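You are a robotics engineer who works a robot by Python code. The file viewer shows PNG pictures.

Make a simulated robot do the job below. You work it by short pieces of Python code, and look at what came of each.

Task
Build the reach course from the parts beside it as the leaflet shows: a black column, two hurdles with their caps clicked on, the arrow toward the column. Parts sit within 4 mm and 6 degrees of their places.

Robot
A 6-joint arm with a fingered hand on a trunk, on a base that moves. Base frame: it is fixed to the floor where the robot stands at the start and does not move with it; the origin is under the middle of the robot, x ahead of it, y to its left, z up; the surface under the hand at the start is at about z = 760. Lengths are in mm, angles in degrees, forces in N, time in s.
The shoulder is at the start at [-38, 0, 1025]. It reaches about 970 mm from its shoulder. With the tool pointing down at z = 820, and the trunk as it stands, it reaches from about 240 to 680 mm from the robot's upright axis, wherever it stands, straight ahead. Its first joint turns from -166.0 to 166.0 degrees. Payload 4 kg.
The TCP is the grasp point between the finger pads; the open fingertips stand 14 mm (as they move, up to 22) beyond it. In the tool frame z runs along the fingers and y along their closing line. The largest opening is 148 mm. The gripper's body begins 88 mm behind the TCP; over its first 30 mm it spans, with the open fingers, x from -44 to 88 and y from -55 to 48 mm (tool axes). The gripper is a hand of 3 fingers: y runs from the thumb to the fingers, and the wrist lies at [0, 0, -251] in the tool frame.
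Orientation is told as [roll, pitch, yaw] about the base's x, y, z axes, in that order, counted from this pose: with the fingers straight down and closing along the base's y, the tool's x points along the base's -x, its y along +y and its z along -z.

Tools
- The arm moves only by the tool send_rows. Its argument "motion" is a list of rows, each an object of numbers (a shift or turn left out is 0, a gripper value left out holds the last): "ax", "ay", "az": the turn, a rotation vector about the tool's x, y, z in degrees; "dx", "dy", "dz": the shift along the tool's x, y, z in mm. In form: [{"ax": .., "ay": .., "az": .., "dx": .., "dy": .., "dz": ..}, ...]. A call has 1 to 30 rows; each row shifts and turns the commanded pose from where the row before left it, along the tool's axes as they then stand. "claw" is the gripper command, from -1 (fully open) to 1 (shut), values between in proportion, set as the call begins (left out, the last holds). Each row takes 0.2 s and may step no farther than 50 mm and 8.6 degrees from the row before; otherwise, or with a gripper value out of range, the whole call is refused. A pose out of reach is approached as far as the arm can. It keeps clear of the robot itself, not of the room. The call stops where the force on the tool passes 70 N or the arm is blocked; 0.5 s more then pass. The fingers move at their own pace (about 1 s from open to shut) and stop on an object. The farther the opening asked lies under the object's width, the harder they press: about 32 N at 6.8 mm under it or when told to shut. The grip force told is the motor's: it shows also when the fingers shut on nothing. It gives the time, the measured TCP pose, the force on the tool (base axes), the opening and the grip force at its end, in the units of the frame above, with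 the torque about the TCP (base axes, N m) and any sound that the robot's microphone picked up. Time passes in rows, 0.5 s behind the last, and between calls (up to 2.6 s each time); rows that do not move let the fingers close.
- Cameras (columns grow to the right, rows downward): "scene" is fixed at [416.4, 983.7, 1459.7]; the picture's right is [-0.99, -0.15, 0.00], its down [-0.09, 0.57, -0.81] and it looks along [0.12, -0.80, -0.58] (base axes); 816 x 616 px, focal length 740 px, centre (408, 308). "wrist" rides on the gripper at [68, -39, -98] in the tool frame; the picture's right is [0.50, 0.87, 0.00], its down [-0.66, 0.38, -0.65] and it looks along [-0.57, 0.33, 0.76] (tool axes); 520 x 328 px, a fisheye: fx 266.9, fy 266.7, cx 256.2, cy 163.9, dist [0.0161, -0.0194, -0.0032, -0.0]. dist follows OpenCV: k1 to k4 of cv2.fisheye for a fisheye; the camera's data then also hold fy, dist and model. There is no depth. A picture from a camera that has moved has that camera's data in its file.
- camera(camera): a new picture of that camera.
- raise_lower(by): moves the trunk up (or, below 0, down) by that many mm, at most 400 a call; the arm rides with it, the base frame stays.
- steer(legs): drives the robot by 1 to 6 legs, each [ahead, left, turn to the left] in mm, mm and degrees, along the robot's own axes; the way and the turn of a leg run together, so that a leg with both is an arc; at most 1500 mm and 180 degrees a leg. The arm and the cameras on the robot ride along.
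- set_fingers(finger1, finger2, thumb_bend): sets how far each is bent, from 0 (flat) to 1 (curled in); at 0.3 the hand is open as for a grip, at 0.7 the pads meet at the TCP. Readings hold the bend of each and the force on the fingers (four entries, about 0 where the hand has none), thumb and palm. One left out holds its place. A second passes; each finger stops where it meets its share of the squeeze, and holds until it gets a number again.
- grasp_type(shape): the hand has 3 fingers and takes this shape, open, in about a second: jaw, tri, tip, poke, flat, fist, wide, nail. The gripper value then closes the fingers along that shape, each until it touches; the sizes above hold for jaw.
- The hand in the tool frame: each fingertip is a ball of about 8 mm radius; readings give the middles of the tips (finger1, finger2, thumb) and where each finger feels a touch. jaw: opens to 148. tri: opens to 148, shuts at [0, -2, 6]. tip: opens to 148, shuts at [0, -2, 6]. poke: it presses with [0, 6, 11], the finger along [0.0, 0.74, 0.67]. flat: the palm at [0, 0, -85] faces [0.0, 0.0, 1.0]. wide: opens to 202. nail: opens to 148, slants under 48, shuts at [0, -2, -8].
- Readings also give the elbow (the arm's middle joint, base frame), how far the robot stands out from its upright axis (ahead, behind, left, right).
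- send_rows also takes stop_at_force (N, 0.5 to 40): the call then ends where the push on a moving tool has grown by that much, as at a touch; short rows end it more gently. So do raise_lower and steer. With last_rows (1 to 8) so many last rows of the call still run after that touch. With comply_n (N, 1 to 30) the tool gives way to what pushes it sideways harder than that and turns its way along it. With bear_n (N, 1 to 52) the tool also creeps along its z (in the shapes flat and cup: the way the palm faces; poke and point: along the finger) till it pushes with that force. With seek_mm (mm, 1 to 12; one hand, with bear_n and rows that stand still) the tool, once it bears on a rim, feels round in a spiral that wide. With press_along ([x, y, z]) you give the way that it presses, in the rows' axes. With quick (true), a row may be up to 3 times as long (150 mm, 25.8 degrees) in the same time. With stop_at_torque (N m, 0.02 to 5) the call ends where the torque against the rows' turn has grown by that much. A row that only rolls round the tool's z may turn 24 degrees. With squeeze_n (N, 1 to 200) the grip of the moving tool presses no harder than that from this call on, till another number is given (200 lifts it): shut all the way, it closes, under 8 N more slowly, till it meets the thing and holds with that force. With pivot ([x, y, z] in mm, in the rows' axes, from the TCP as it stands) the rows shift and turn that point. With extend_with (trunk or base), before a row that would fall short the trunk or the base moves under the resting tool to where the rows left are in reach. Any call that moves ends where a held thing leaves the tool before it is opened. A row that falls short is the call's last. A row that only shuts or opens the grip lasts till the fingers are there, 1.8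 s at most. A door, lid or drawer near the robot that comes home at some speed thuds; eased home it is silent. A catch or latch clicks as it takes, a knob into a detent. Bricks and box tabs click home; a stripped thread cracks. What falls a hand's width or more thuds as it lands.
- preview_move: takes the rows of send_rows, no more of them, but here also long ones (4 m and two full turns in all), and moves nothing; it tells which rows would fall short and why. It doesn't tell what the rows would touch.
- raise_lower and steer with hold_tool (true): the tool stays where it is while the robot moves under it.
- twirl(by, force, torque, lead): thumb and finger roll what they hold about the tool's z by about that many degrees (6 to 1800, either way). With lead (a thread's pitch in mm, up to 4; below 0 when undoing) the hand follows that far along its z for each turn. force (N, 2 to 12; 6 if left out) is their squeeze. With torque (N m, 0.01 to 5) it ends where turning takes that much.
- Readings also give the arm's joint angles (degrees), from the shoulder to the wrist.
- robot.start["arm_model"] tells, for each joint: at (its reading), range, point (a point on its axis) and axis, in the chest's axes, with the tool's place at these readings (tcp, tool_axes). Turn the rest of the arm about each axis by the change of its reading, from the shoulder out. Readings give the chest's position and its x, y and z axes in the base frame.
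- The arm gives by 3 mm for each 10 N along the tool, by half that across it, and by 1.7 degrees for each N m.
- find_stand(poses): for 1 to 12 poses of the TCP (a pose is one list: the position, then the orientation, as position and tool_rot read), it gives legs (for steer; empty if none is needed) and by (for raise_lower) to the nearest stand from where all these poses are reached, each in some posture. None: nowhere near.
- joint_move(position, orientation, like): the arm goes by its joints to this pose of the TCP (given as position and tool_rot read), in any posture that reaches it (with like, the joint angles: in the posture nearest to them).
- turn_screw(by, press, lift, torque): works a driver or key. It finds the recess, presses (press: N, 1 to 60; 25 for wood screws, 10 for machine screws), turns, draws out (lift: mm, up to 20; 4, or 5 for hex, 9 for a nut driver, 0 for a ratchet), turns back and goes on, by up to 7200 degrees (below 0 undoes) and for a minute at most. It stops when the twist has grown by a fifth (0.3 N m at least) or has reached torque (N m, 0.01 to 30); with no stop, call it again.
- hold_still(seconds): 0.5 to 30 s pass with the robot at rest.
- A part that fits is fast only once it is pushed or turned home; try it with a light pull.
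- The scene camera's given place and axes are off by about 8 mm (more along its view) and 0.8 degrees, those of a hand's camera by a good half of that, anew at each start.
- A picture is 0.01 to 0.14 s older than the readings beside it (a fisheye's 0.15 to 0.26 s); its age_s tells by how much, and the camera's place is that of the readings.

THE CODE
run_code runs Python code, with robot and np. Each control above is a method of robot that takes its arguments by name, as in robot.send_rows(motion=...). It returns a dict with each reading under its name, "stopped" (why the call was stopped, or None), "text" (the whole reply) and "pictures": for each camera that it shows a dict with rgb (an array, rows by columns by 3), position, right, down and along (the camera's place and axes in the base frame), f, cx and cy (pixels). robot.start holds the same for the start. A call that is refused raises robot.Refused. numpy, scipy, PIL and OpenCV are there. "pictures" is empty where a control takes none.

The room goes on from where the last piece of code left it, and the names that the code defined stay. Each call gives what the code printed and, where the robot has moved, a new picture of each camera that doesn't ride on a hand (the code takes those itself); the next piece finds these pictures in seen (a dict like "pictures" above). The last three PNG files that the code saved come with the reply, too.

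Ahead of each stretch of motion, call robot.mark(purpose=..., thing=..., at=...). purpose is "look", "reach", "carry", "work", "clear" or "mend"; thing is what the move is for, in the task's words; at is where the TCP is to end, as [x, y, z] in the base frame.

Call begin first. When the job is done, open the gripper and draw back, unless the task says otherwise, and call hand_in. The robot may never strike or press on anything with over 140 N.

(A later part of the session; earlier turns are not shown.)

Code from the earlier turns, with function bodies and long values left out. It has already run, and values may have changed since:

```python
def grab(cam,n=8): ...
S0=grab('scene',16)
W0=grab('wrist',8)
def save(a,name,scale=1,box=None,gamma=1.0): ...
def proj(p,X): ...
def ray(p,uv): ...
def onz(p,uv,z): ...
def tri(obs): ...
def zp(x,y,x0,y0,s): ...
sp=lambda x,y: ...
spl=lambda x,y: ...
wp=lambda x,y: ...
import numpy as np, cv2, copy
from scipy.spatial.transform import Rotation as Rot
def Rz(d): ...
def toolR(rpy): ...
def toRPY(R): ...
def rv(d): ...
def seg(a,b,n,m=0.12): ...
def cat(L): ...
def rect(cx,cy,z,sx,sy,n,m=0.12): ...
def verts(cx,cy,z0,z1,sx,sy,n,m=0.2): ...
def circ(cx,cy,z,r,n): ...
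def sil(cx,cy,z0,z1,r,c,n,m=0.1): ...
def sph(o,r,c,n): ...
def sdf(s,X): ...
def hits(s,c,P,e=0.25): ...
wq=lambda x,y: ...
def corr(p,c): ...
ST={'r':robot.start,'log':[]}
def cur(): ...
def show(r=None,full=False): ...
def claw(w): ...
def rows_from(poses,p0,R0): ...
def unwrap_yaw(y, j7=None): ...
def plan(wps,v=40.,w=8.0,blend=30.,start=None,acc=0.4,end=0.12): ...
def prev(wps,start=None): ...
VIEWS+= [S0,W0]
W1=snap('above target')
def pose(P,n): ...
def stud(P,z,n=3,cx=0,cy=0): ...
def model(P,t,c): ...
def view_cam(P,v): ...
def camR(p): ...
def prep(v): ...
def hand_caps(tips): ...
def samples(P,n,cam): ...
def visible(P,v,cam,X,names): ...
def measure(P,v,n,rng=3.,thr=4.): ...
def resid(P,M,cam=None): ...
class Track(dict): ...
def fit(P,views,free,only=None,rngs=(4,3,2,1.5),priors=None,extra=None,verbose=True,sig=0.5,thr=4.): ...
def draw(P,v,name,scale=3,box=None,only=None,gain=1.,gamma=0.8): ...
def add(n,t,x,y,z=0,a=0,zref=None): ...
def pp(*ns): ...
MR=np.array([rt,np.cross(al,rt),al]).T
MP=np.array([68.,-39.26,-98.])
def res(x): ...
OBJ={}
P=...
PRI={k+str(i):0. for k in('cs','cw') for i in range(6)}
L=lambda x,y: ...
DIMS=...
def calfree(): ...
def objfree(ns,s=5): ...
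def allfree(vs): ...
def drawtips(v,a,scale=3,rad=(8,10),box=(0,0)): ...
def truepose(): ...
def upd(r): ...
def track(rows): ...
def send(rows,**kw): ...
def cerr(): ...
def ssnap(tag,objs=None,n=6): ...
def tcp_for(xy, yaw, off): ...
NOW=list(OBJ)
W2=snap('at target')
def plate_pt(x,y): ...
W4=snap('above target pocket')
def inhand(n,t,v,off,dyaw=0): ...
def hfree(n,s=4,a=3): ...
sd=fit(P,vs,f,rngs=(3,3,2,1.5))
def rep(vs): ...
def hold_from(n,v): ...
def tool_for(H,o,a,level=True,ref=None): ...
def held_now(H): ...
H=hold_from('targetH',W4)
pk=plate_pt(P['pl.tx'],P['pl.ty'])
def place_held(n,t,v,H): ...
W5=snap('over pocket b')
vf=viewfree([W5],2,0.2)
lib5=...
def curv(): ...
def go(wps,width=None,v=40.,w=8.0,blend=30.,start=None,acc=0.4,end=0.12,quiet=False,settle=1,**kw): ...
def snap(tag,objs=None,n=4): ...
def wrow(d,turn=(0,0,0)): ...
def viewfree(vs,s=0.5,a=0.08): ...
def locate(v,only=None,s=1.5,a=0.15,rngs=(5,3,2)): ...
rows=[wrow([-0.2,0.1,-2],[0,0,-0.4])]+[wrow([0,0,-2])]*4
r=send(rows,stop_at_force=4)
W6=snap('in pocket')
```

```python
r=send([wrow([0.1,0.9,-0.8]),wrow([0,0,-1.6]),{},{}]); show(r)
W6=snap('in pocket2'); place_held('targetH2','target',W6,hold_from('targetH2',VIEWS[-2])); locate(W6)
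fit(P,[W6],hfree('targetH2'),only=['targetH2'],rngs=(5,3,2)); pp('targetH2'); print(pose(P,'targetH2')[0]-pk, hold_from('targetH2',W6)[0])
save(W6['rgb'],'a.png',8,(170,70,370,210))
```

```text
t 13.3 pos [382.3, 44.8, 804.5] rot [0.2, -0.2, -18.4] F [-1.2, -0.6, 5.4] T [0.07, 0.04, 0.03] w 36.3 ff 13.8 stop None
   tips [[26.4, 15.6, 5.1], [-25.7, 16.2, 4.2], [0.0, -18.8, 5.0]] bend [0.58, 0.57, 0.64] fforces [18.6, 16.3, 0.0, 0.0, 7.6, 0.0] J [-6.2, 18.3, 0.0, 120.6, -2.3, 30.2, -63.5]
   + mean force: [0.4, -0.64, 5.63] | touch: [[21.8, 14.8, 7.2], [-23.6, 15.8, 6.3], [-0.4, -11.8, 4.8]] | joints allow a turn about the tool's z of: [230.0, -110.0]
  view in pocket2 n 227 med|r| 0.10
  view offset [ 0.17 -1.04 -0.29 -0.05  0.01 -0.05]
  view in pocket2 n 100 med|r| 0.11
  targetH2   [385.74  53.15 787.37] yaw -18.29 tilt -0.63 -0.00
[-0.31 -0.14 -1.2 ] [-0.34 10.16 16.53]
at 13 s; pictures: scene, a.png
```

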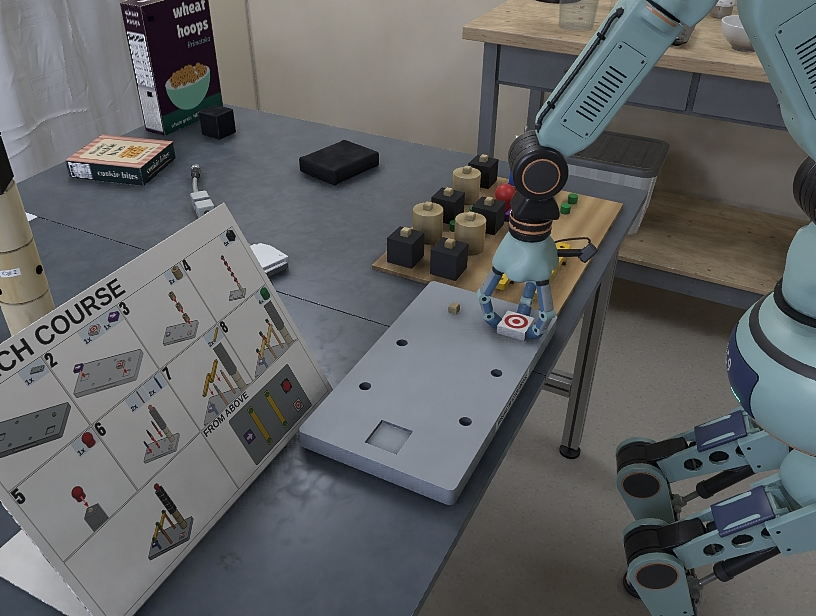

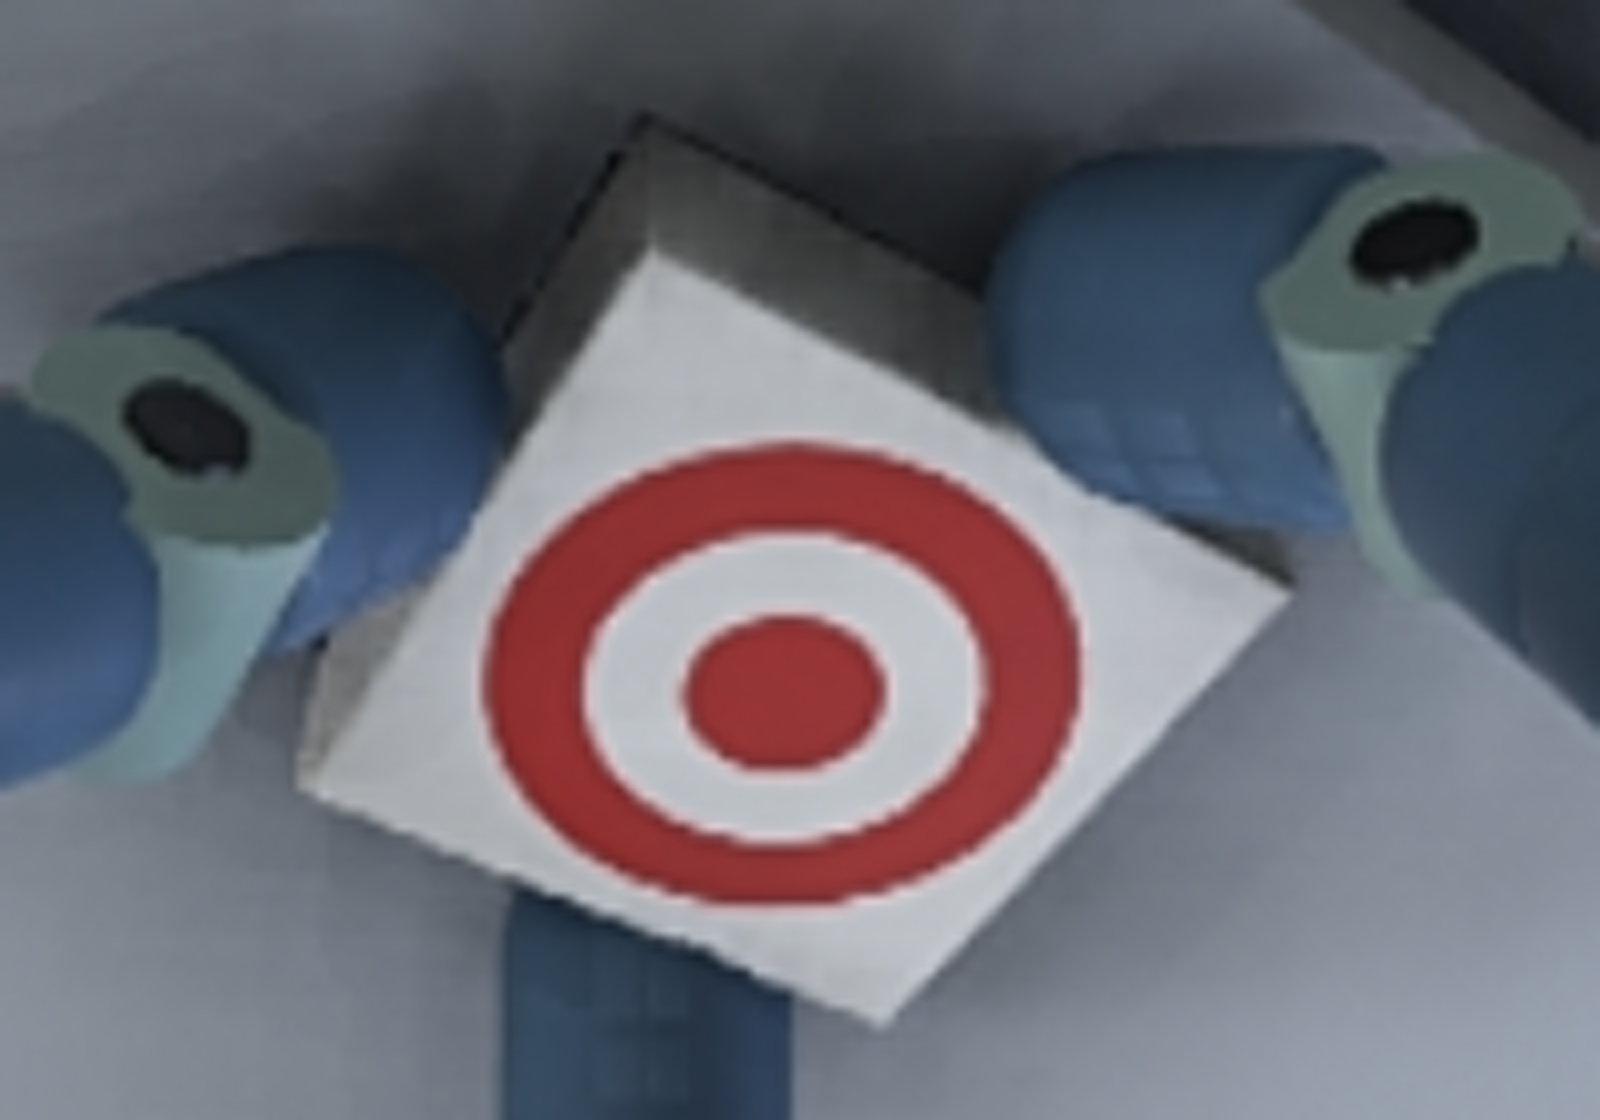

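```python
c=np.array([P['cw%d'%i] for i in range(6)]); camT=dict({k:W0[k] for k in('f','fy','cx','cy','dist','model')},position=MP+MR@c[:3],R=MR@rv(c[3:]))
def jpos(uv,azi,w):
    u=np.array([np.cos(np.radians(azi)),np.sin(np.radians(azi)),0]); n=np.array([-u[1],u[0],0]); n=n*np.sign(n@camT['position'])
    d=ray(camT,wp(*uv))[0]; t=(w-n@camT['position'])/(n@d); X=camT['position']+t*d; return np.array([X@u,X[2]])
data=[(-90,82,6,(231,223),(170,399)),(-90,46.4,6,(414,301),(186,398)),(-90,18.8,5,(574,368),(330,416)),(30,82,6,(1273,228),(1334,410)),(30,46.2,6,(1122,271),(1290,409)),(30,30.6,5.3,(1036,295),(1220,412))]
for w in(9,10,11):
    print('w',w)
    for az,r_,z_,a,b in data:
        A=jpos(a,az,w);B=jpos(b,az,w); print('  ',az,r_,A,B,'len',np.linalg.norm(A-[r_,z_]).round(1),np.linalg.norm(A-B).round(1))
```

```text
w 9
   -90 82 [ 77.83 -15.54] [ 66.15 -45.78] len 21.9 32.4
   -90 46.4 [ 51.1  -14.84] [ 64.84 -44.77] len 21.4 32.9
   -90 18.8 [ 29.49 -13.74] [ 51.19 -38.79] len 21.6 33.1
   30 82 [ 78.04 -15.83] [ 67.05 -46.8 ] len 22.2 32.9
   30 46.2 [ 58.21 -11.68] [ 63.44 -44.41] len 21.4 33.1
   30 30.6 [47.16 -8.91] [ 57.37 -41.07] len 21.8 33.7
w 10
   -90 82 [ 77.06 -16.99] [ 65.59 -46.69] len 23.5 31.8
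   -90 46.4 [ 50.81 -16.29] [ 64.3 -45.7] len 22.7 32.4
   -90 18.8 [ 29.58 -15.22] [ 50.9  -39.82] len 22.9 32.6
   30 82 [ 77.32 -17.34] [ 66.53 -47.73] len 23.8 32.2
   30 46.2 [ 57.86 -13.27] [ 62.99 -45.38] len 22.5 32.5
   30 30.6 [ 47.01 -10.55] [ 57.03 -42.11] len 22.8 33.1
w 11
   -90 82 [ 76.3  -18.43] [ 65.03 -47.6 ] len 25.1 31.3
   -90 46.4 [ 50.52 -17.75] [ 63.77 -46.62] len 24.1 31.8
   -90 18.8 [ 29.67 -16.69] [ 50.6  -40.85] len 24.3 32.0
   30 82 [ 76.6  -18.85] [ 66.01 -48.66] len 25.4 31.6
   30 46.2 [ 57.5  -14.85] [ 62.53 -46.36] len 23.7 31.9
   30 30.6 [ 46.86 -12.19] [ 56.69 -43.15] len 23.9 32.5
at 13 s; pictures: none, as the robot has not moved
```

```python
lib6=r'''
FT={'f':([8,30.6,46.2,82],[[28,-2.5,47,-33],[47.2,-8.9,57.4,-41],[58.2,-11.7,63.4,-44.4],[78,-15.8,67,-46.8]]),
    't':([8,18.8,46.4,82],[[21,-12,46,-35],[29.5,-13.7,51.2,-38.8],[51.1,-14.8,64.8,-44.8],[77.8,-15.5,66,-45.8]])}
def hand_caps(tips,extra=0.8):
    out=[]
    for t,k in zip(np.array(tips,float),'fft'):
        r=np.hypot(t[0],t[1]); u=np.r_[t[:2]/r,0]; z=np.array([0,0,1.]); q=[np.interp(r,FT[k][0],np.array(FT[k][1])[:,j]) for j in range(4)]
        M=u*q[0]+z*q[1]; K=u*q[2]+z*q[3]; B=u*36+z*-88
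        out+=[('caps',B,K,11.+extra),('caps',K,M,10.5+extra),('caps',M,t,10.+extra)]
    out.append(('caps',np.array([0,0,-125.]),np.array([0,0,-260.]),45.))
    return out
def tips_at(rs):
    rs=np.broadcast_to(rs,3); return [[rs[0]*.866,rs[0]*.5,6],[-rs[1]*.866,rs[1]*.5,6],[0,-rs[2],6]]
def hand_balls(rs):
    B=[];N=[]
    for i,s in enumerate(hand_caps(tips_at(rs),0)[:9]):
        for q in np.linspace(s[1],s[2],6): B.append(np.r_[q,s[3]]); N.append(['f1','f2','th'][i//3])
    for a in np.arange(0,360,30):
        for z in(-100,-120): B.append([36*np.cos(np.radians(a)),36*np.sin(np.radians(a)),z,14]); N.append('palm')
    B.append([0,0,-100,14]); N.append('palm')
    for z in range(-140,-260,-20): B.append([0,0,z,40]); N.append('wrist')
    for q in([72,-41,-104,19],[80,-46,-115,19],[55,-32,-125,16],[70,-40,-140,14]): B.append(q); N.append('cam')
    return np.array(B,float),N
def clearance(vecs,rs,objs,top=3):
    B,N=hand_balls(rs); out={}
    X=np.array([np.array(v[:3])+B[:,:3]@toolR([0,0,v[3]] if len(v)==4 else v[3:]).T for v in vecs])
    for n in objs:
        if OBJ[n]=='plate': continue
        o,R=pose(P,n); so=model(P,OBJ[n],np.array([500.,0,500]))[1]; Xl=(X-o)@R
        d=np.min([sdf(s,Xl) for s in so],0)-B[:,3]; i=np.unravel_index(d.argmin(),d.shape); out[n]=(round(float(d[i]),1),N[i[1]])
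    return sorted(((v[0],v[1],k) for k,v in out.items()))[:top]
def pickclear(n,yaw,off,z,rs,up=120,top=3):
    xy=tcp_for(pose(P,n)[0],yaw,off)
    return clearance([[*xy,z+h,yaw] for h in np.arange(0,up,6)],rs,[m for m in NOW if m!=n],top)
'''
open('lib6.py','w').write(lib6); exec(lib6)
for yaw in P['arrow.a']+np.array([0,-90,-180,-270]):
    for off in(3,7):
        for r_ in(39,42): print(round(yaw),off,r_,pickclear('arrow',yaw,(0,off),787,r_))
```

```text
-23 3 39 [(0.5, 'f2', 'cubeMid'), (4.5, 'th', 'or1'), (16.1, 'f2', 'knob')]
-23 3 42 [(-0.2, 'f2', 'cubeMid'), (3.1, 'th', 'or1'), (16.2, 'th', 'hor1')]
-23 7 39 [(0.5, 'th', 'or1'), (4.4, 'f2', 'cubeMid'), (12.3, 'f2', 'knob')]
-23 7 42 [(-0.9, 'th', 'or1'), (3.8, 'f2', 'cubeMid'), (12.5, 'th', 'hor1')]
-113 3 39 [(-20.0, 'f1', 'cubeMid'), (-3.4, 'f2', 'knob'), (13.6, 'f2', 'bl1')]
-113 3 42 [(-21.0, 'f1', 'cubeMid'), (-3.2, 'f2', 'knob'), (12.5, 'f2', 'bl1')]
-113 7 39 [(-16.8, 'f1', 'cubeMid'), (-0.2, 'f2', 'knob'), (16.6, 'f2', 'bl1')]
-113 7 42 [(-17.2, 'f1', 'cubeMid'), (0.0, 'f2', 'knob'), (15.6, 'f2', 'bl1')]
-203 3 39 [(-25.3, 'f1', 'knob'), (3.5, 'th', 'cubeMid'), (28.6, 'f1', 'bl1')]
-203 3 42 [(-25.8, 'f1', 'knob'), (3.4, 'th', 'cubeMid'), (28.1, 'f1', 'bl1')]
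-203 7 39 [(-21.5, 'f1', 'knob'), (3.2, 'th', 'cubeMid'), (32.6, 'f1', 'bl1')]
-203 7 42 [(-22.3, 'f1', 'knob'), (3.1, 'th', 'cubeMid'), (32.1, 'f1', 'bl1')]
-293 3 39 [(-17.5, 'cam', 'bl1'), (-2.1, 'th', 'knob'), (19.5, 'cam', 'or1')]
-293 3 42 [(-17.5, 'cam', 'bl1'), (-1.8, 'th', 'knob'), (19.5, 'cam', 'or1')]
-293 7 39 [(-19.0, 'cam', 'bl1'), (-1.8, 'th', 'knob'), (18.3, 'f2', 'cubeMid')]
-293 7 42 [(-19.0, 'cam', 'bl1'), (-1.5, 'th', 'knob'), (19.6, 'f2', 'cubeMid')]
at 13 s; pictures: none, as the robot has not moved
```

```python
for off in[(0,7),(0,8),(0,9)]: print(off,pickclear('arrow',P['arrow.a'],off,787,(40,40,28.5)))
bend=lambda r: float(0.3+0.4*(82-r)/74)
robot.mark(purpose='clear',thing='target tile',at=[383,44,804])
r=upd(robot.set_fingers(finger1=bend(40),finger2=bend(40),thumb_bend=bend(28.5))); show(r)
W7=snap('target released'); place_held('target2','target',W7,hold_from('targetH2',W6)); P['target2.z']-=4; locate(W7)
fit(P,[W7],hfree('target2'),only=['target2'],rngs=(7,5,3,2)); pp('target2'); print(pose(P,'target2')[0]-pk)
draw(P,W7,'a.png',3)
```

```text
(0, 7) [(4.2, 'f2', 'cubeMid'), (5.7, 'th', 'or1'), (12.5, 'f2', 'knob')]
(0, 8) [(4.7, 'th', 'or1'), (5.2, 'f2', 'cubeMid'), (11.6, 'f2', 'knob')]
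(0, 9) [(3.7, 'th', 'or1'), (6.2, 'f2', 'cubeMid'), (10.6, 'f2', 'knob')]
t 14.3 pos [382.4, 44.7, 804.4] rot [0.3, -0.3, -18.4] F [-0.1, -1.1, 5.7] T [0.11, -0.05, 0.0] w 47.6 ff 2.5 stop None
   tips [[37.1, 21.6, 5.6], [-38.4, 22.6, 5.4], [-0.7, -29.5, 3.9]] bend [0.52, 0.5, 0.58] fforces [2.8, 2.5, 0.0, 0.1, 0.1, 0.0] J [-6.2, 18.3, 0.0, 120.6, -2.3, 30.0, -63.5]
   + mean force: [-0.19, -0.74, 4.9] | touch: [[37.8, 19.9, 13.8], [-39.7, 21.8, 14.0], -]
  view target released n 307 med|r| 0.12
  view offset [-0.86 -0.45 -0.55 -0.04  0.02 -0.03]
  view target released n 120 med|r| 0.11
  target2    [385.92  53.41 784.42] yaw -18.75 tilt -0.39 0.22
[-0.13  0.11 -4.15]
at 14 s; pictures: scene, a.png
```

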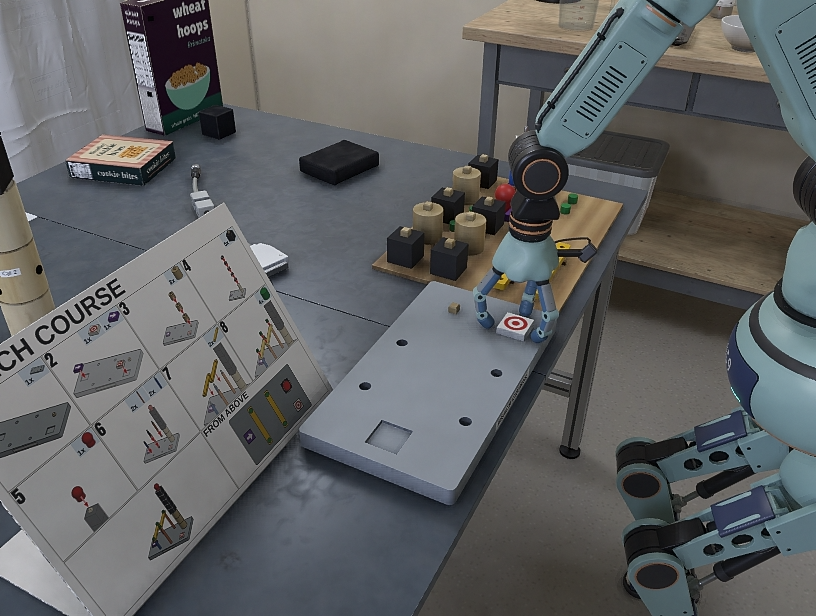

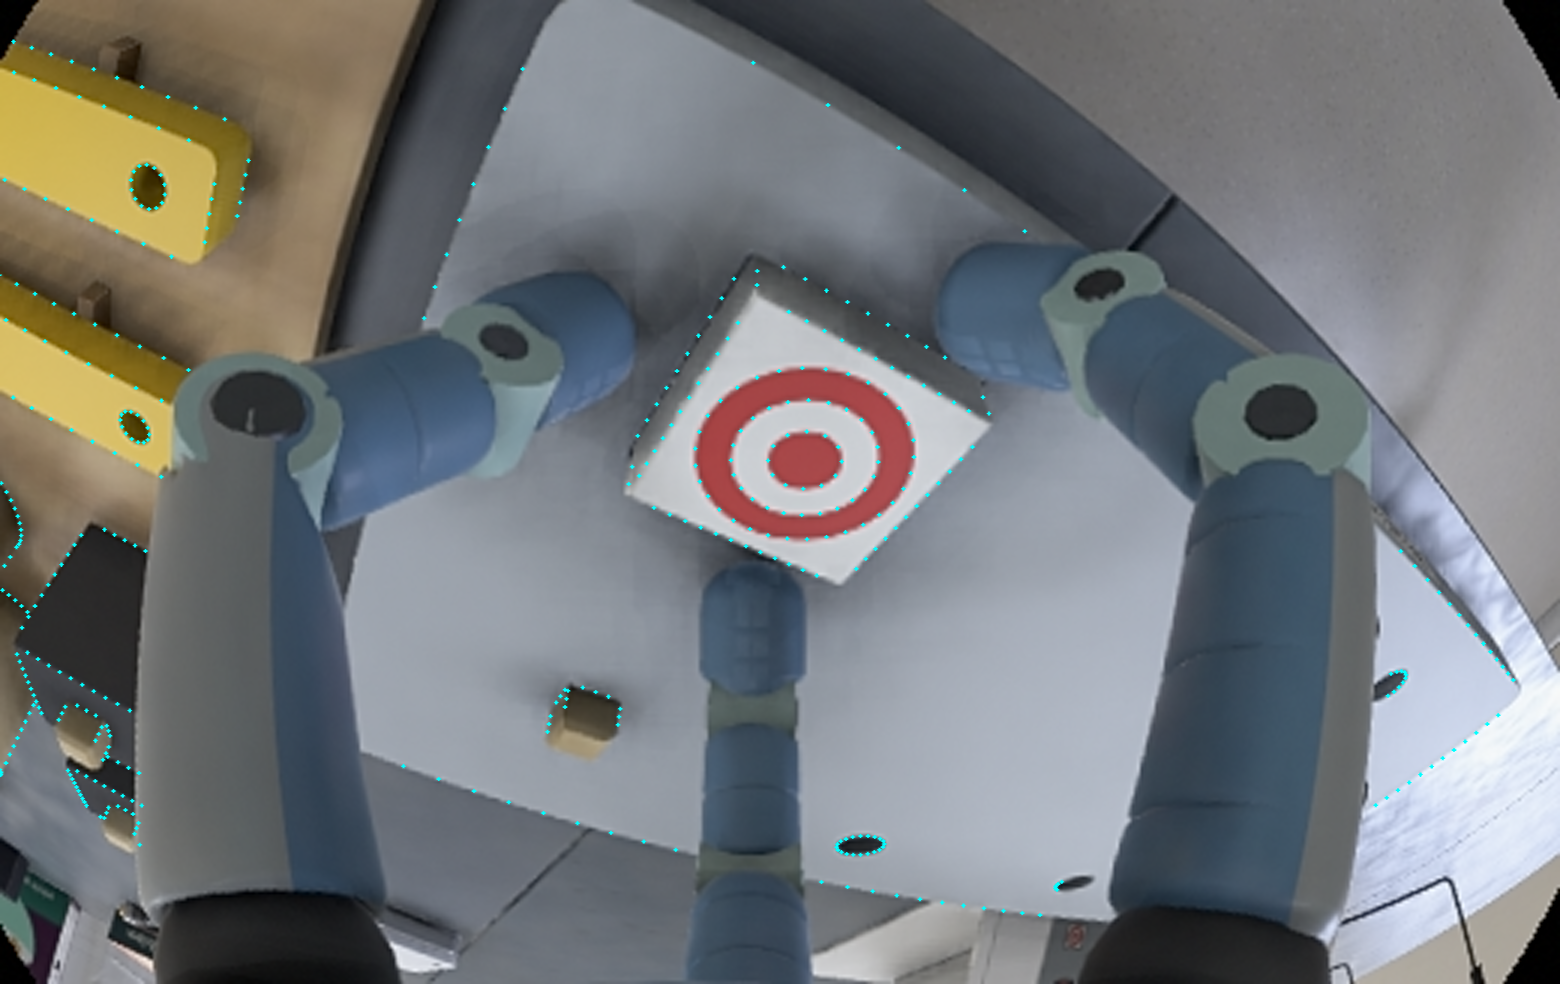

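```python
NOW.append('target2')
def pathclear(wps,rs,objs=None,**kw):
    _,Q=plan(wps,v=8,w=3,acc=1,end=1,**kw); return clearance(Q,rs,objs or NOW)
ya=P['arrow.a']; xy=tcp_for(pose(P,'arrow')[0],ya,(0,8)); c=curv()
wps=[[c[0],c[1],868,c[5]],[*xy,868,ya],[*xy,842,ya]]
print(pathclear(wps,(42,42,29),blend=[40,25]))
robot.mark(purpose='reach',thing='arrow tile',at=[*xy,788])
r=go(wps,blend=[40,25])
W8=snap('above arrow'); locate(W8); draw(P,W8,'a.png',3)
```

```text
[(4.5, 'th', 'or1'), (5.5, 'f1', 'target2'), (19.2, 'f2', 'cubeMid')]
t 15.2 pos [383.5, 45.1, 817.3] rot [0.1, -0.4, -18.3] F [0.4, 0.3, 0.9] T [-0.05, 0.03, -0.03] w 47.6 ff 0.1 stop stopped in row 3: the held thing left the tool; the commanded pose is now the measured one
   tips [[35.8, 20.7, 6.1], [-36.0, 20.5, 6.0], [-0.2, -30.0, 6.5]] bend [0.52, 0.52, 0.58] fforces [0.1, 0.0, 0.0, 0.0, 0.0, 0.1] J [-6.4, 16.5, 0.0, 120.6, -2.3, 31.8, -63.4]
   + joints allow a turn about the tool's z of: [230.0, -110.0] | stopped in row 3: the held thing left the tool; the commanded pose is now the measured one
   est [383.56  45.03 817.46   0.09  -0.4  -18.4 ] err [ -4.79 393.11 -24.54   0.09  -0.4    4.44] rows 15
  view above arrow n 460 med|r| 0.11
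  view offset [-3.43 -1.21  1.54  0.12  0.05 -0.03]
at 15 s; pictures: scene, a.png
```

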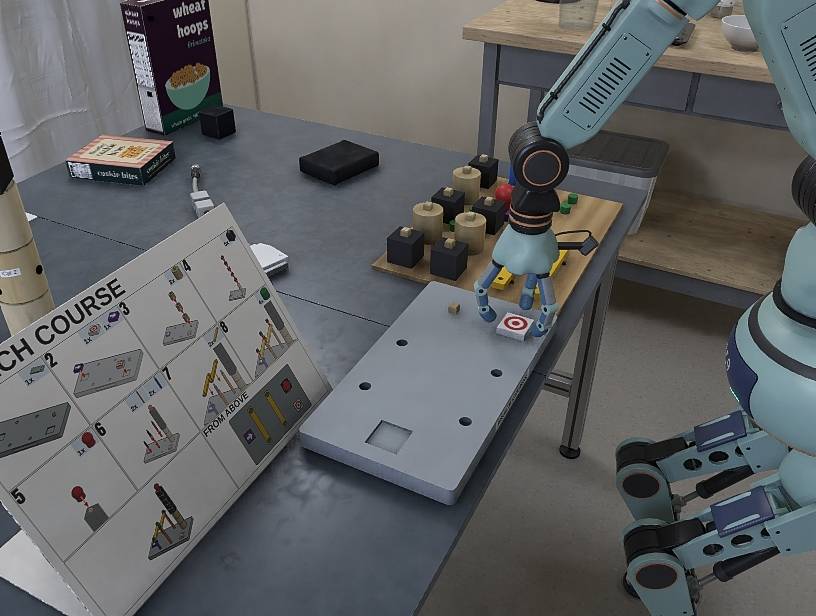

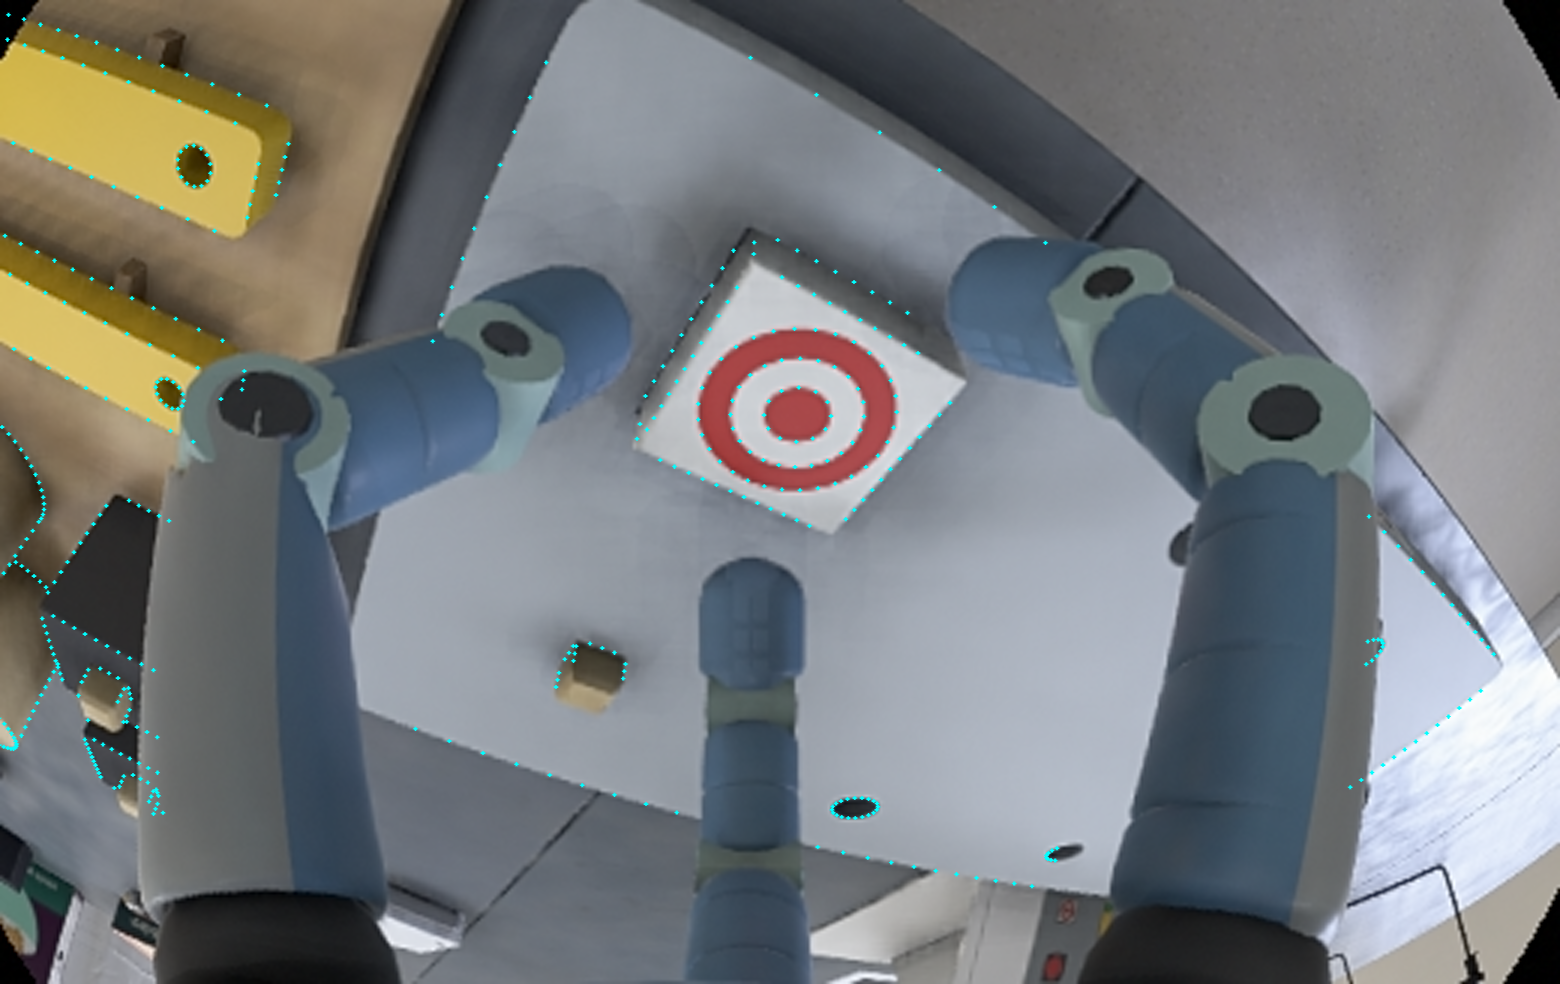

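```python
VIEWS.pop()
for i in range(6): P.pop('above arrow:%d'%i,None)
c=curv(); wps=[[c[0],c[1],868,c[5]],[*xy,868,ya],[*xy,842,ya]]
r=go(wps,blend=[40,25])
W8=snap('above arrow'); locate(W8); draw(P,W8,'a.png',3)
```

```text
t 18.4 pos [387.0, -348.2, 842.3] rot [-0.1, 0.2, -23.0] F [-0.8, -0.5, 0.6] T [-0.06, 0.02, -0.01] w 47.3 ff 0.1 stop None
   tips [[35.8, 20.7, 6.1], [-36.0, 20.5, 6.0], [-0.2, -30.0, 6.5]] bend [0.52, 0.52, 0.58] fforces [0.0, 0.0, 0.0, 0.0, 0.1, 0.1] J [40.5, 30.8, 0.0, 92.1, 9.0, 49.4, -113.0]
   + joints allow a turn about the tool's z of: [280.0, -60.0]
   est [ 387.48 -348.06  841.82   -0.09    0.23  -22.97] err [-0.88  0.02 -0.18 -0.09  0.23 -0.13] rows 14
  view above arrow n 904 med|r| 0.15
  view offset [ 0.13  0.03  0.92  0.13  0.08 -0.02]
at 18 s; pictures: scene, a.png
```

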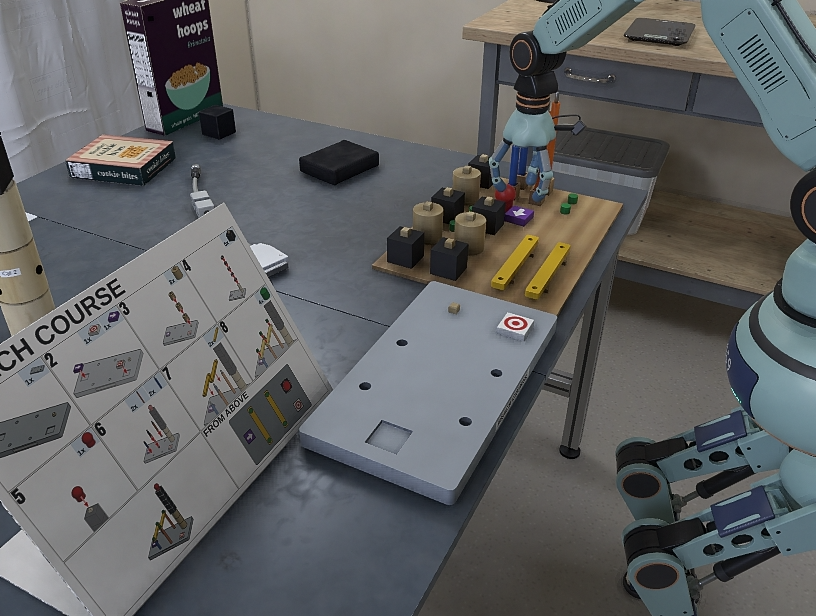

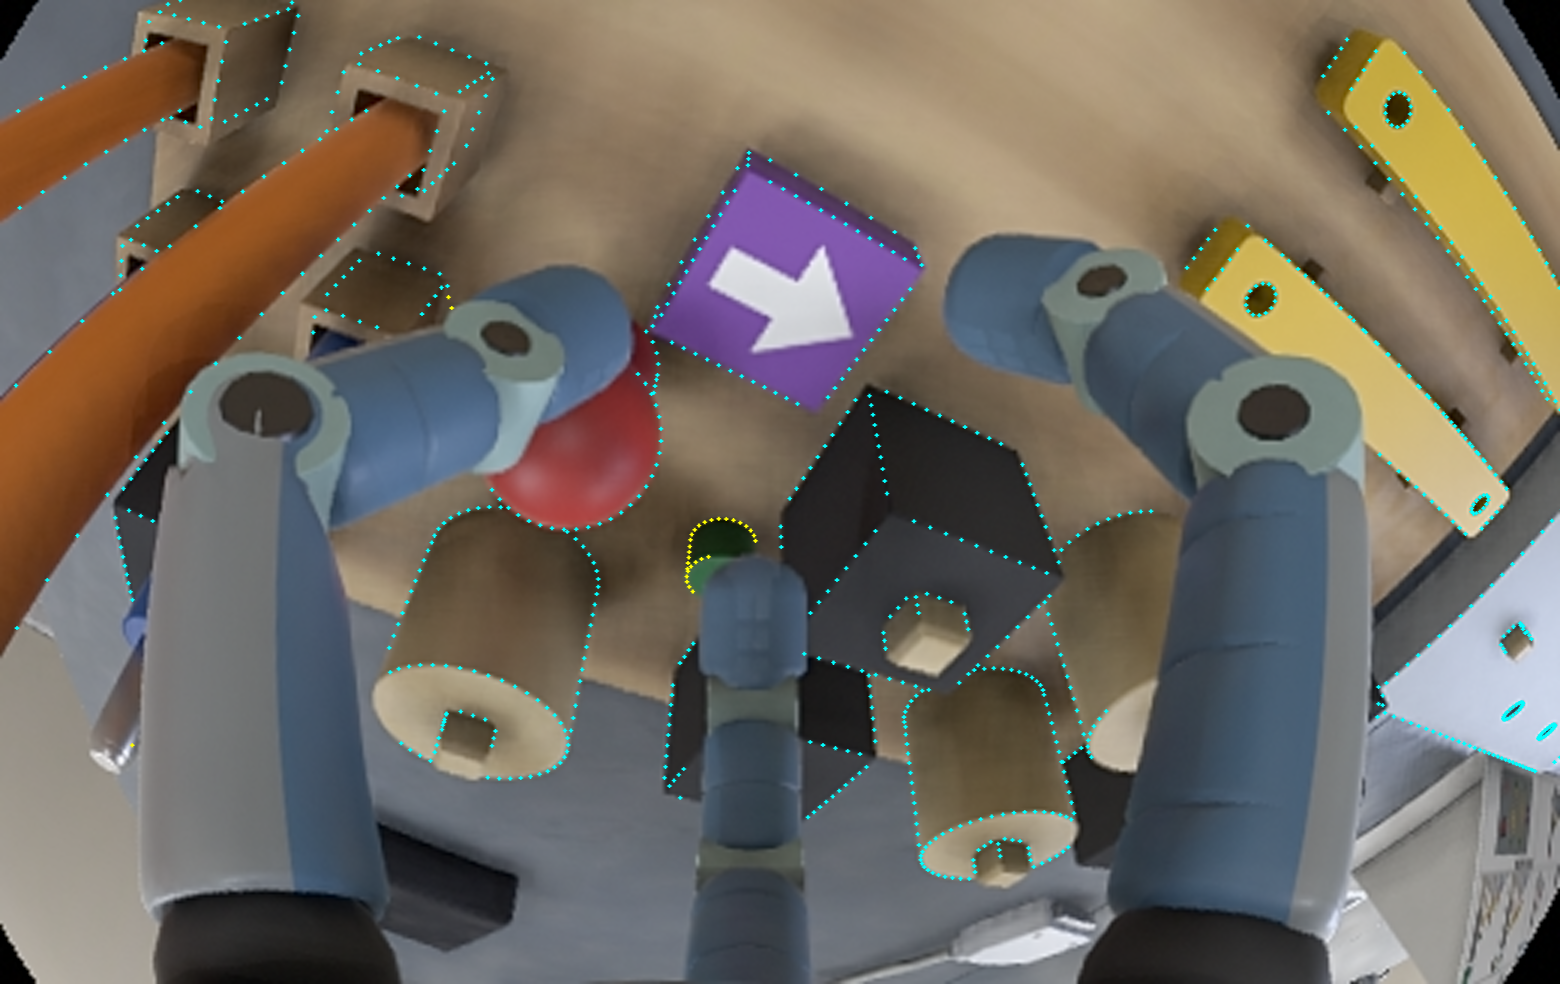

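```python
P['hold.s']=26.; P['hold.h']=28.
for n in('or1','or2','bl1','bl2'): P['h'+n+'.x']=P[n+'.x']-1.5; P['h'+n+'.y']=P[n+'.y']-0.5; P['h'+n+'.a']=-18.3
W5.pop('wt',None)
for v in(W4,W6,W7): v['skip']=('targetH','targetH2','target2')
EXTRA=[lambda Q: np.array([(Q['plate.z']-790.2)/0.3])]
GV=[S0,W0,W1,W2,W4,W7,W8]
def gfit(vs,rngs=(3,2,1.5),fixed=()):
    global sd
    f=calfree(); f.update({k:3. for k in DIMS if k not in fixed}); ns=sorted({n for v in vs for n in v['objs'] if n not in v.get('skip',())}); f.update(objfree(ns,20)); f.update({'zb':30,'zbar':30})
    for n in ns:
        if OBJ[n] in('orange','blue'): f[n+'.rx']=2; f[n+'.ry']=2
    vf=viewfree(vs); f.update(vf); PRI.update({k:0. for k in vf})
    sd=fit(P,vs,f,rngs=rngs,extra=EXTRA); rep(vs)
gfit(GV,(4,3,2,1.5)); pp(*NOW)
draw(P,W8,'a.png',3)
```

```text
view S0 n 2003 med|r| 0.12
  view start n 1638 med|r| 0.13
  view above target n 1129 med|r| 0.12
  view at target n 712 med|r| 0.13
  view above target pocket n 378 med|r| 0.07
  view target released n 308 med|r| 0.10
  view above arrow n 897 med|r| 0.11
{'cs0': (3.48, 1.77), 'cs3': (0.57, 0.03), 'cw0': (2.85, 1.03), 'cw3': (0.21, 0.04), 'cs1': (-7.07, 0.9), 'cs4': (0.21, 0.06), 'cw1': (3.56, 0.82), 'cw4': (0.35, 0.05), 'cs2': (7.19, 1.93), 'cs5': (-0.31, 0.04), 'cw2': (2.44, 0.73), 'cw5': (-0.41, 0.06), 'zb': (769.75, 0.32), 'zbar': (777.7, 0.33)}
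{'stud.s': 13.91, 'stud.h': 11.01, 'tile.s': 43.31, 'tile.h': 15.59, 'tg.r1': 5.89, 'tg.r2': 11.82, 'tg.r3': 17.6, 'cube.s': 49.1, 'cube.h': 49.37, 'cyl.r': 27.89, 'cyl.h': 59.21, 'knob.r': 16.69, 'knob.h': 31.44, 'knob.R': 20.64, 'cap.r': 9.75, 'cap.h': 15.09, 'post.r': 7.9, 'orange.h': 191.35, 'blue.h': 114.1, 'pin.r': 3.94, 'pin.h': 22.0, 'hold.s': 25.88, 'hold.h': 29.46, 'bar.l': 179.83, 'bar.w': 23.79, 'bar.h': 11.5, 'bar.d': 149.97, 'bar.r': 4.39, 'pl.w': 219.65, 'pl.l': 399.55, 'pl.sx': 40.03, 'pl.sy': -135.03, 'pl.tx': -61.95, 'pl.ty': -134.7, 'pl.ay': 155.01, 'pl.p': 45.9, 'pl.y1': -25.07, 'pl.y2': 84.88, 'pl.hr': 8.1}
start [-0.13  0.26  0.41  0.04 -0.02  0.05]
above target [-0.16  0.33 -0.53 -0.    0.06 -0.02]
at target [ 0.22 -0.29 -0.41  0.02 -0.02  0.04]
above target pocket [ 0.48  0.1   0.35 -0.1  -0.06 -0.  ]
target released [-0.35 -0.29 -0.53 -0.05  0.02 -0.01]
above arrow [-0.03 -0.04  0.71  0.1   0.05 -0.01]
  plate      [487.51 161.85 790.18] yaw -18.39 tilt 0.00 0.00
  arrow      [ 390.87 -340.6   769.75] yaw -22.87 tilt 0.00 0.00
  cubeFL     [ 587.35 -155.92  769.75] yaw -18.18 tilt 0.00 0.00
  cubeFR     [ 506.78 -129.04  769.75] yaw -18.36 tilt 0.00 0.00
  cubeMid    [ 449.94 -299.83  769.75] yaw -18.44 tilt 0.00 0.00
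  cubeBack   [ 530.45 -326.76  769.75] yaw -18.47 tilt 0.00 0.00
  cubeFar    [ 473.88 -497.02  769.75] yaw -18.27 tilt 0.00 0.00
  cylF       [ 478.43 -214.41  769.75] yaw -17.82 tilt 0.00 0.00
  cylBack    [ 558.95 -241.2   769.75] yaw -18.53 tilt 0.00 0.00
  cylFar     [ 502.3  -411.94  769.75] yaw -18.47 tilt 0.00 0.00
  knob       [ 421.42 -384.92  769.75] yaw -18.00 tilt 0.00 0.00
  cap1       [ 284.32 -434.    769.75] yaw 0.00 tilt 0.00 0.00
  cap2       [ 300.09 -386.8   769.75] yaw 0.00 tilt 0.00 0.00
  cap3       [ 479.65 -346.21  769.75] yaw 0.00 tilt 0.00 0.00
  cap4       [ 511.62 -279.26  769.75] yaw 0.00 tilt 0.00 0.00
  or1        [ 357.13 -422.    769.75] yaw 0.00 tilt -0.21 0.01
  hor1       [ 356.82 -421.26  769.75] yaw -18.56 tilt 0.00 0.00
  or2        [ 339.58 -473.43  769.75] yaw 0.00 tilt -0.14 -0.03
  hor2       [ 339.52 -473.35  769.75] yaw -18.57 tilt 0.00 0.00
  bl1        [ 408.89 -429.73  769.75] yaw 0.00 tilt -0.14 -0.09
  hbl1       [ 409.21 -432.29  769.75] yaw -19.21 tilt 0.00 0.00
  bl2        [ 392.08 -486.89  769.75] yaw 0.00 tilt -1.88 -0.16
  hbl2       [ 391.93 -490.73  769.75] yaw -18.13 tilt 0.00 0.00
  barA       [ 391.4  -159.07  777.7 ] yaw 71.64 tilt 0.00 0.00
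  barB       [ 334.53 -140.09  777.7 ] yaw 71.65 tilt 0.00 0.00
  target2    [385.92  53.41 784.42] yaw -18.75 tilt -0.39 0.22
at 18 s; pictures: a.png
```

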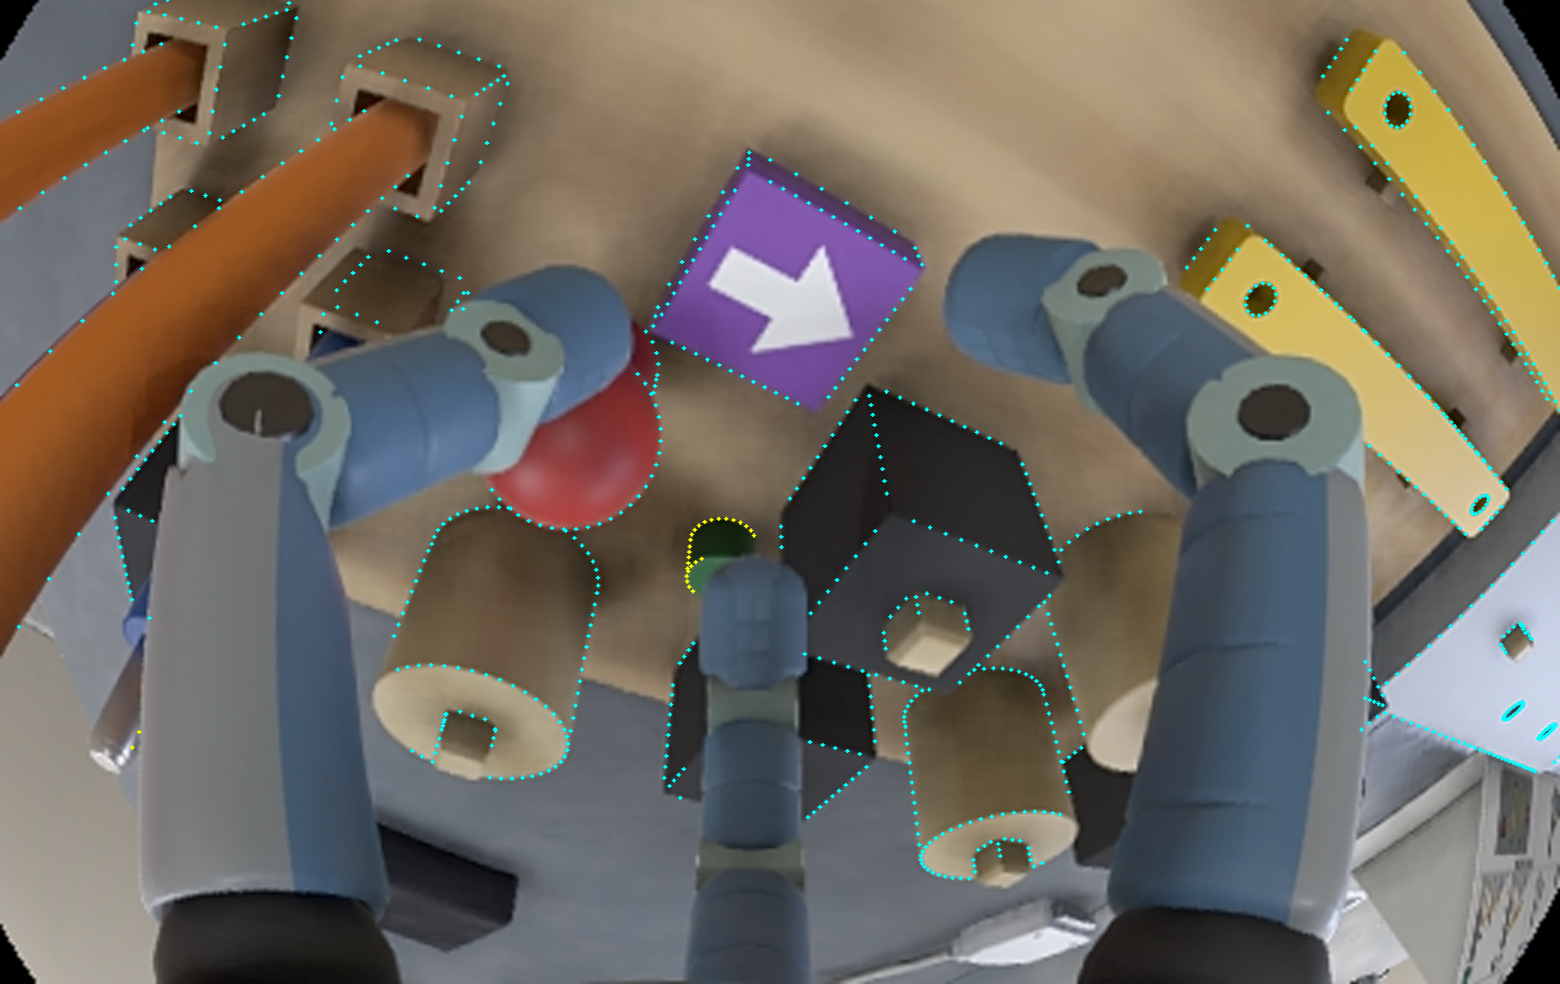

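```python
def vtrue(v):
    e=np.array([P.get('%s:%d'%(v['tag'],i),0.) for i in range(6)]); q=np.r_[v['tcp']+e[:3],toRPY(rv(e[3:])@v['Rt'])]; q[5]=unwrap_yaw(q[5]); return q
P['target2.z']=786.
ya=P['arrow.a']; xy=tcp_for(pose(P,'arrow')[0],ya,(0,8)); s=vtrue(W8); print(s,xy)
r=go([[*xy,820,ya],[*xy,P['zb']+17.5,ya]],v=25,blend=10,start=s,settle=0)
if not r['stopped'] and np.linalg.norm(r['contact_force'])<3:
    r=send([{}],claw=1,squeeze_n=12); show(r)
W9=snap('arrow gripped'); draw(P,W9,'a.png',3)
```

```text
[ 387.45 -348.1   842.53   -0.02    0.31  -22.98] [ 387.76 -347.97]
t 19.7 pos [387.5, -347.5, 785.4] rot [0.2, -0.2, -23.0] F [-0.2, 0.7, 0.9] T [0.0, 0.0, 0.01] w 47.3 ff 0.0 stop None
   tips [[35.8, 20.7, 6.1], [-36.0, 20.5, 6.0], [-0.2, -30.0, 6.5]] bend [0.52, 0.52, 0.58] fforces [0.0, 0.0, 0.0, 0.0, 0.1, 0.0] J [40.0, 36.0, 0.0, 93.4, 10.5, 42.7, -114.3]
   + joints allow a turn about the tool's z of: [280.0, -50.0]
   est [ 387.43 -347.83  785.48    0.11   -0.16  -23.03] err [-0.33  0.15 -1.77  0.11 -0.16 -0.15] rows 5
t 20.3 pos [387.5, -347.5, 785.3] rot [0.1, -0.2, -23.0] F [0.7, -0.4, -0.5] T [-0.01, 0.01, -0.01] w 41.3 ff 0.1 stop None
   tips [[28.8, 17.0, 6.2], [-29.6, 17.3, 6.4], [-0.2, -21.7, 5.3]] bend [0.56, 0.55, 0.62] fforces [0.3, 0.2, 0.0, 0.1, 0.0, 0.0] J [40.0, 36.0, 0.0, 93.4, 10.5, 42.6, -114.3]
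   + mean force: [-0.01, 0.01, -0.16] | joints allow a turn about the tool's z of: [280.0, -50.0]
at 20 s; pictures: scene, a.png
```

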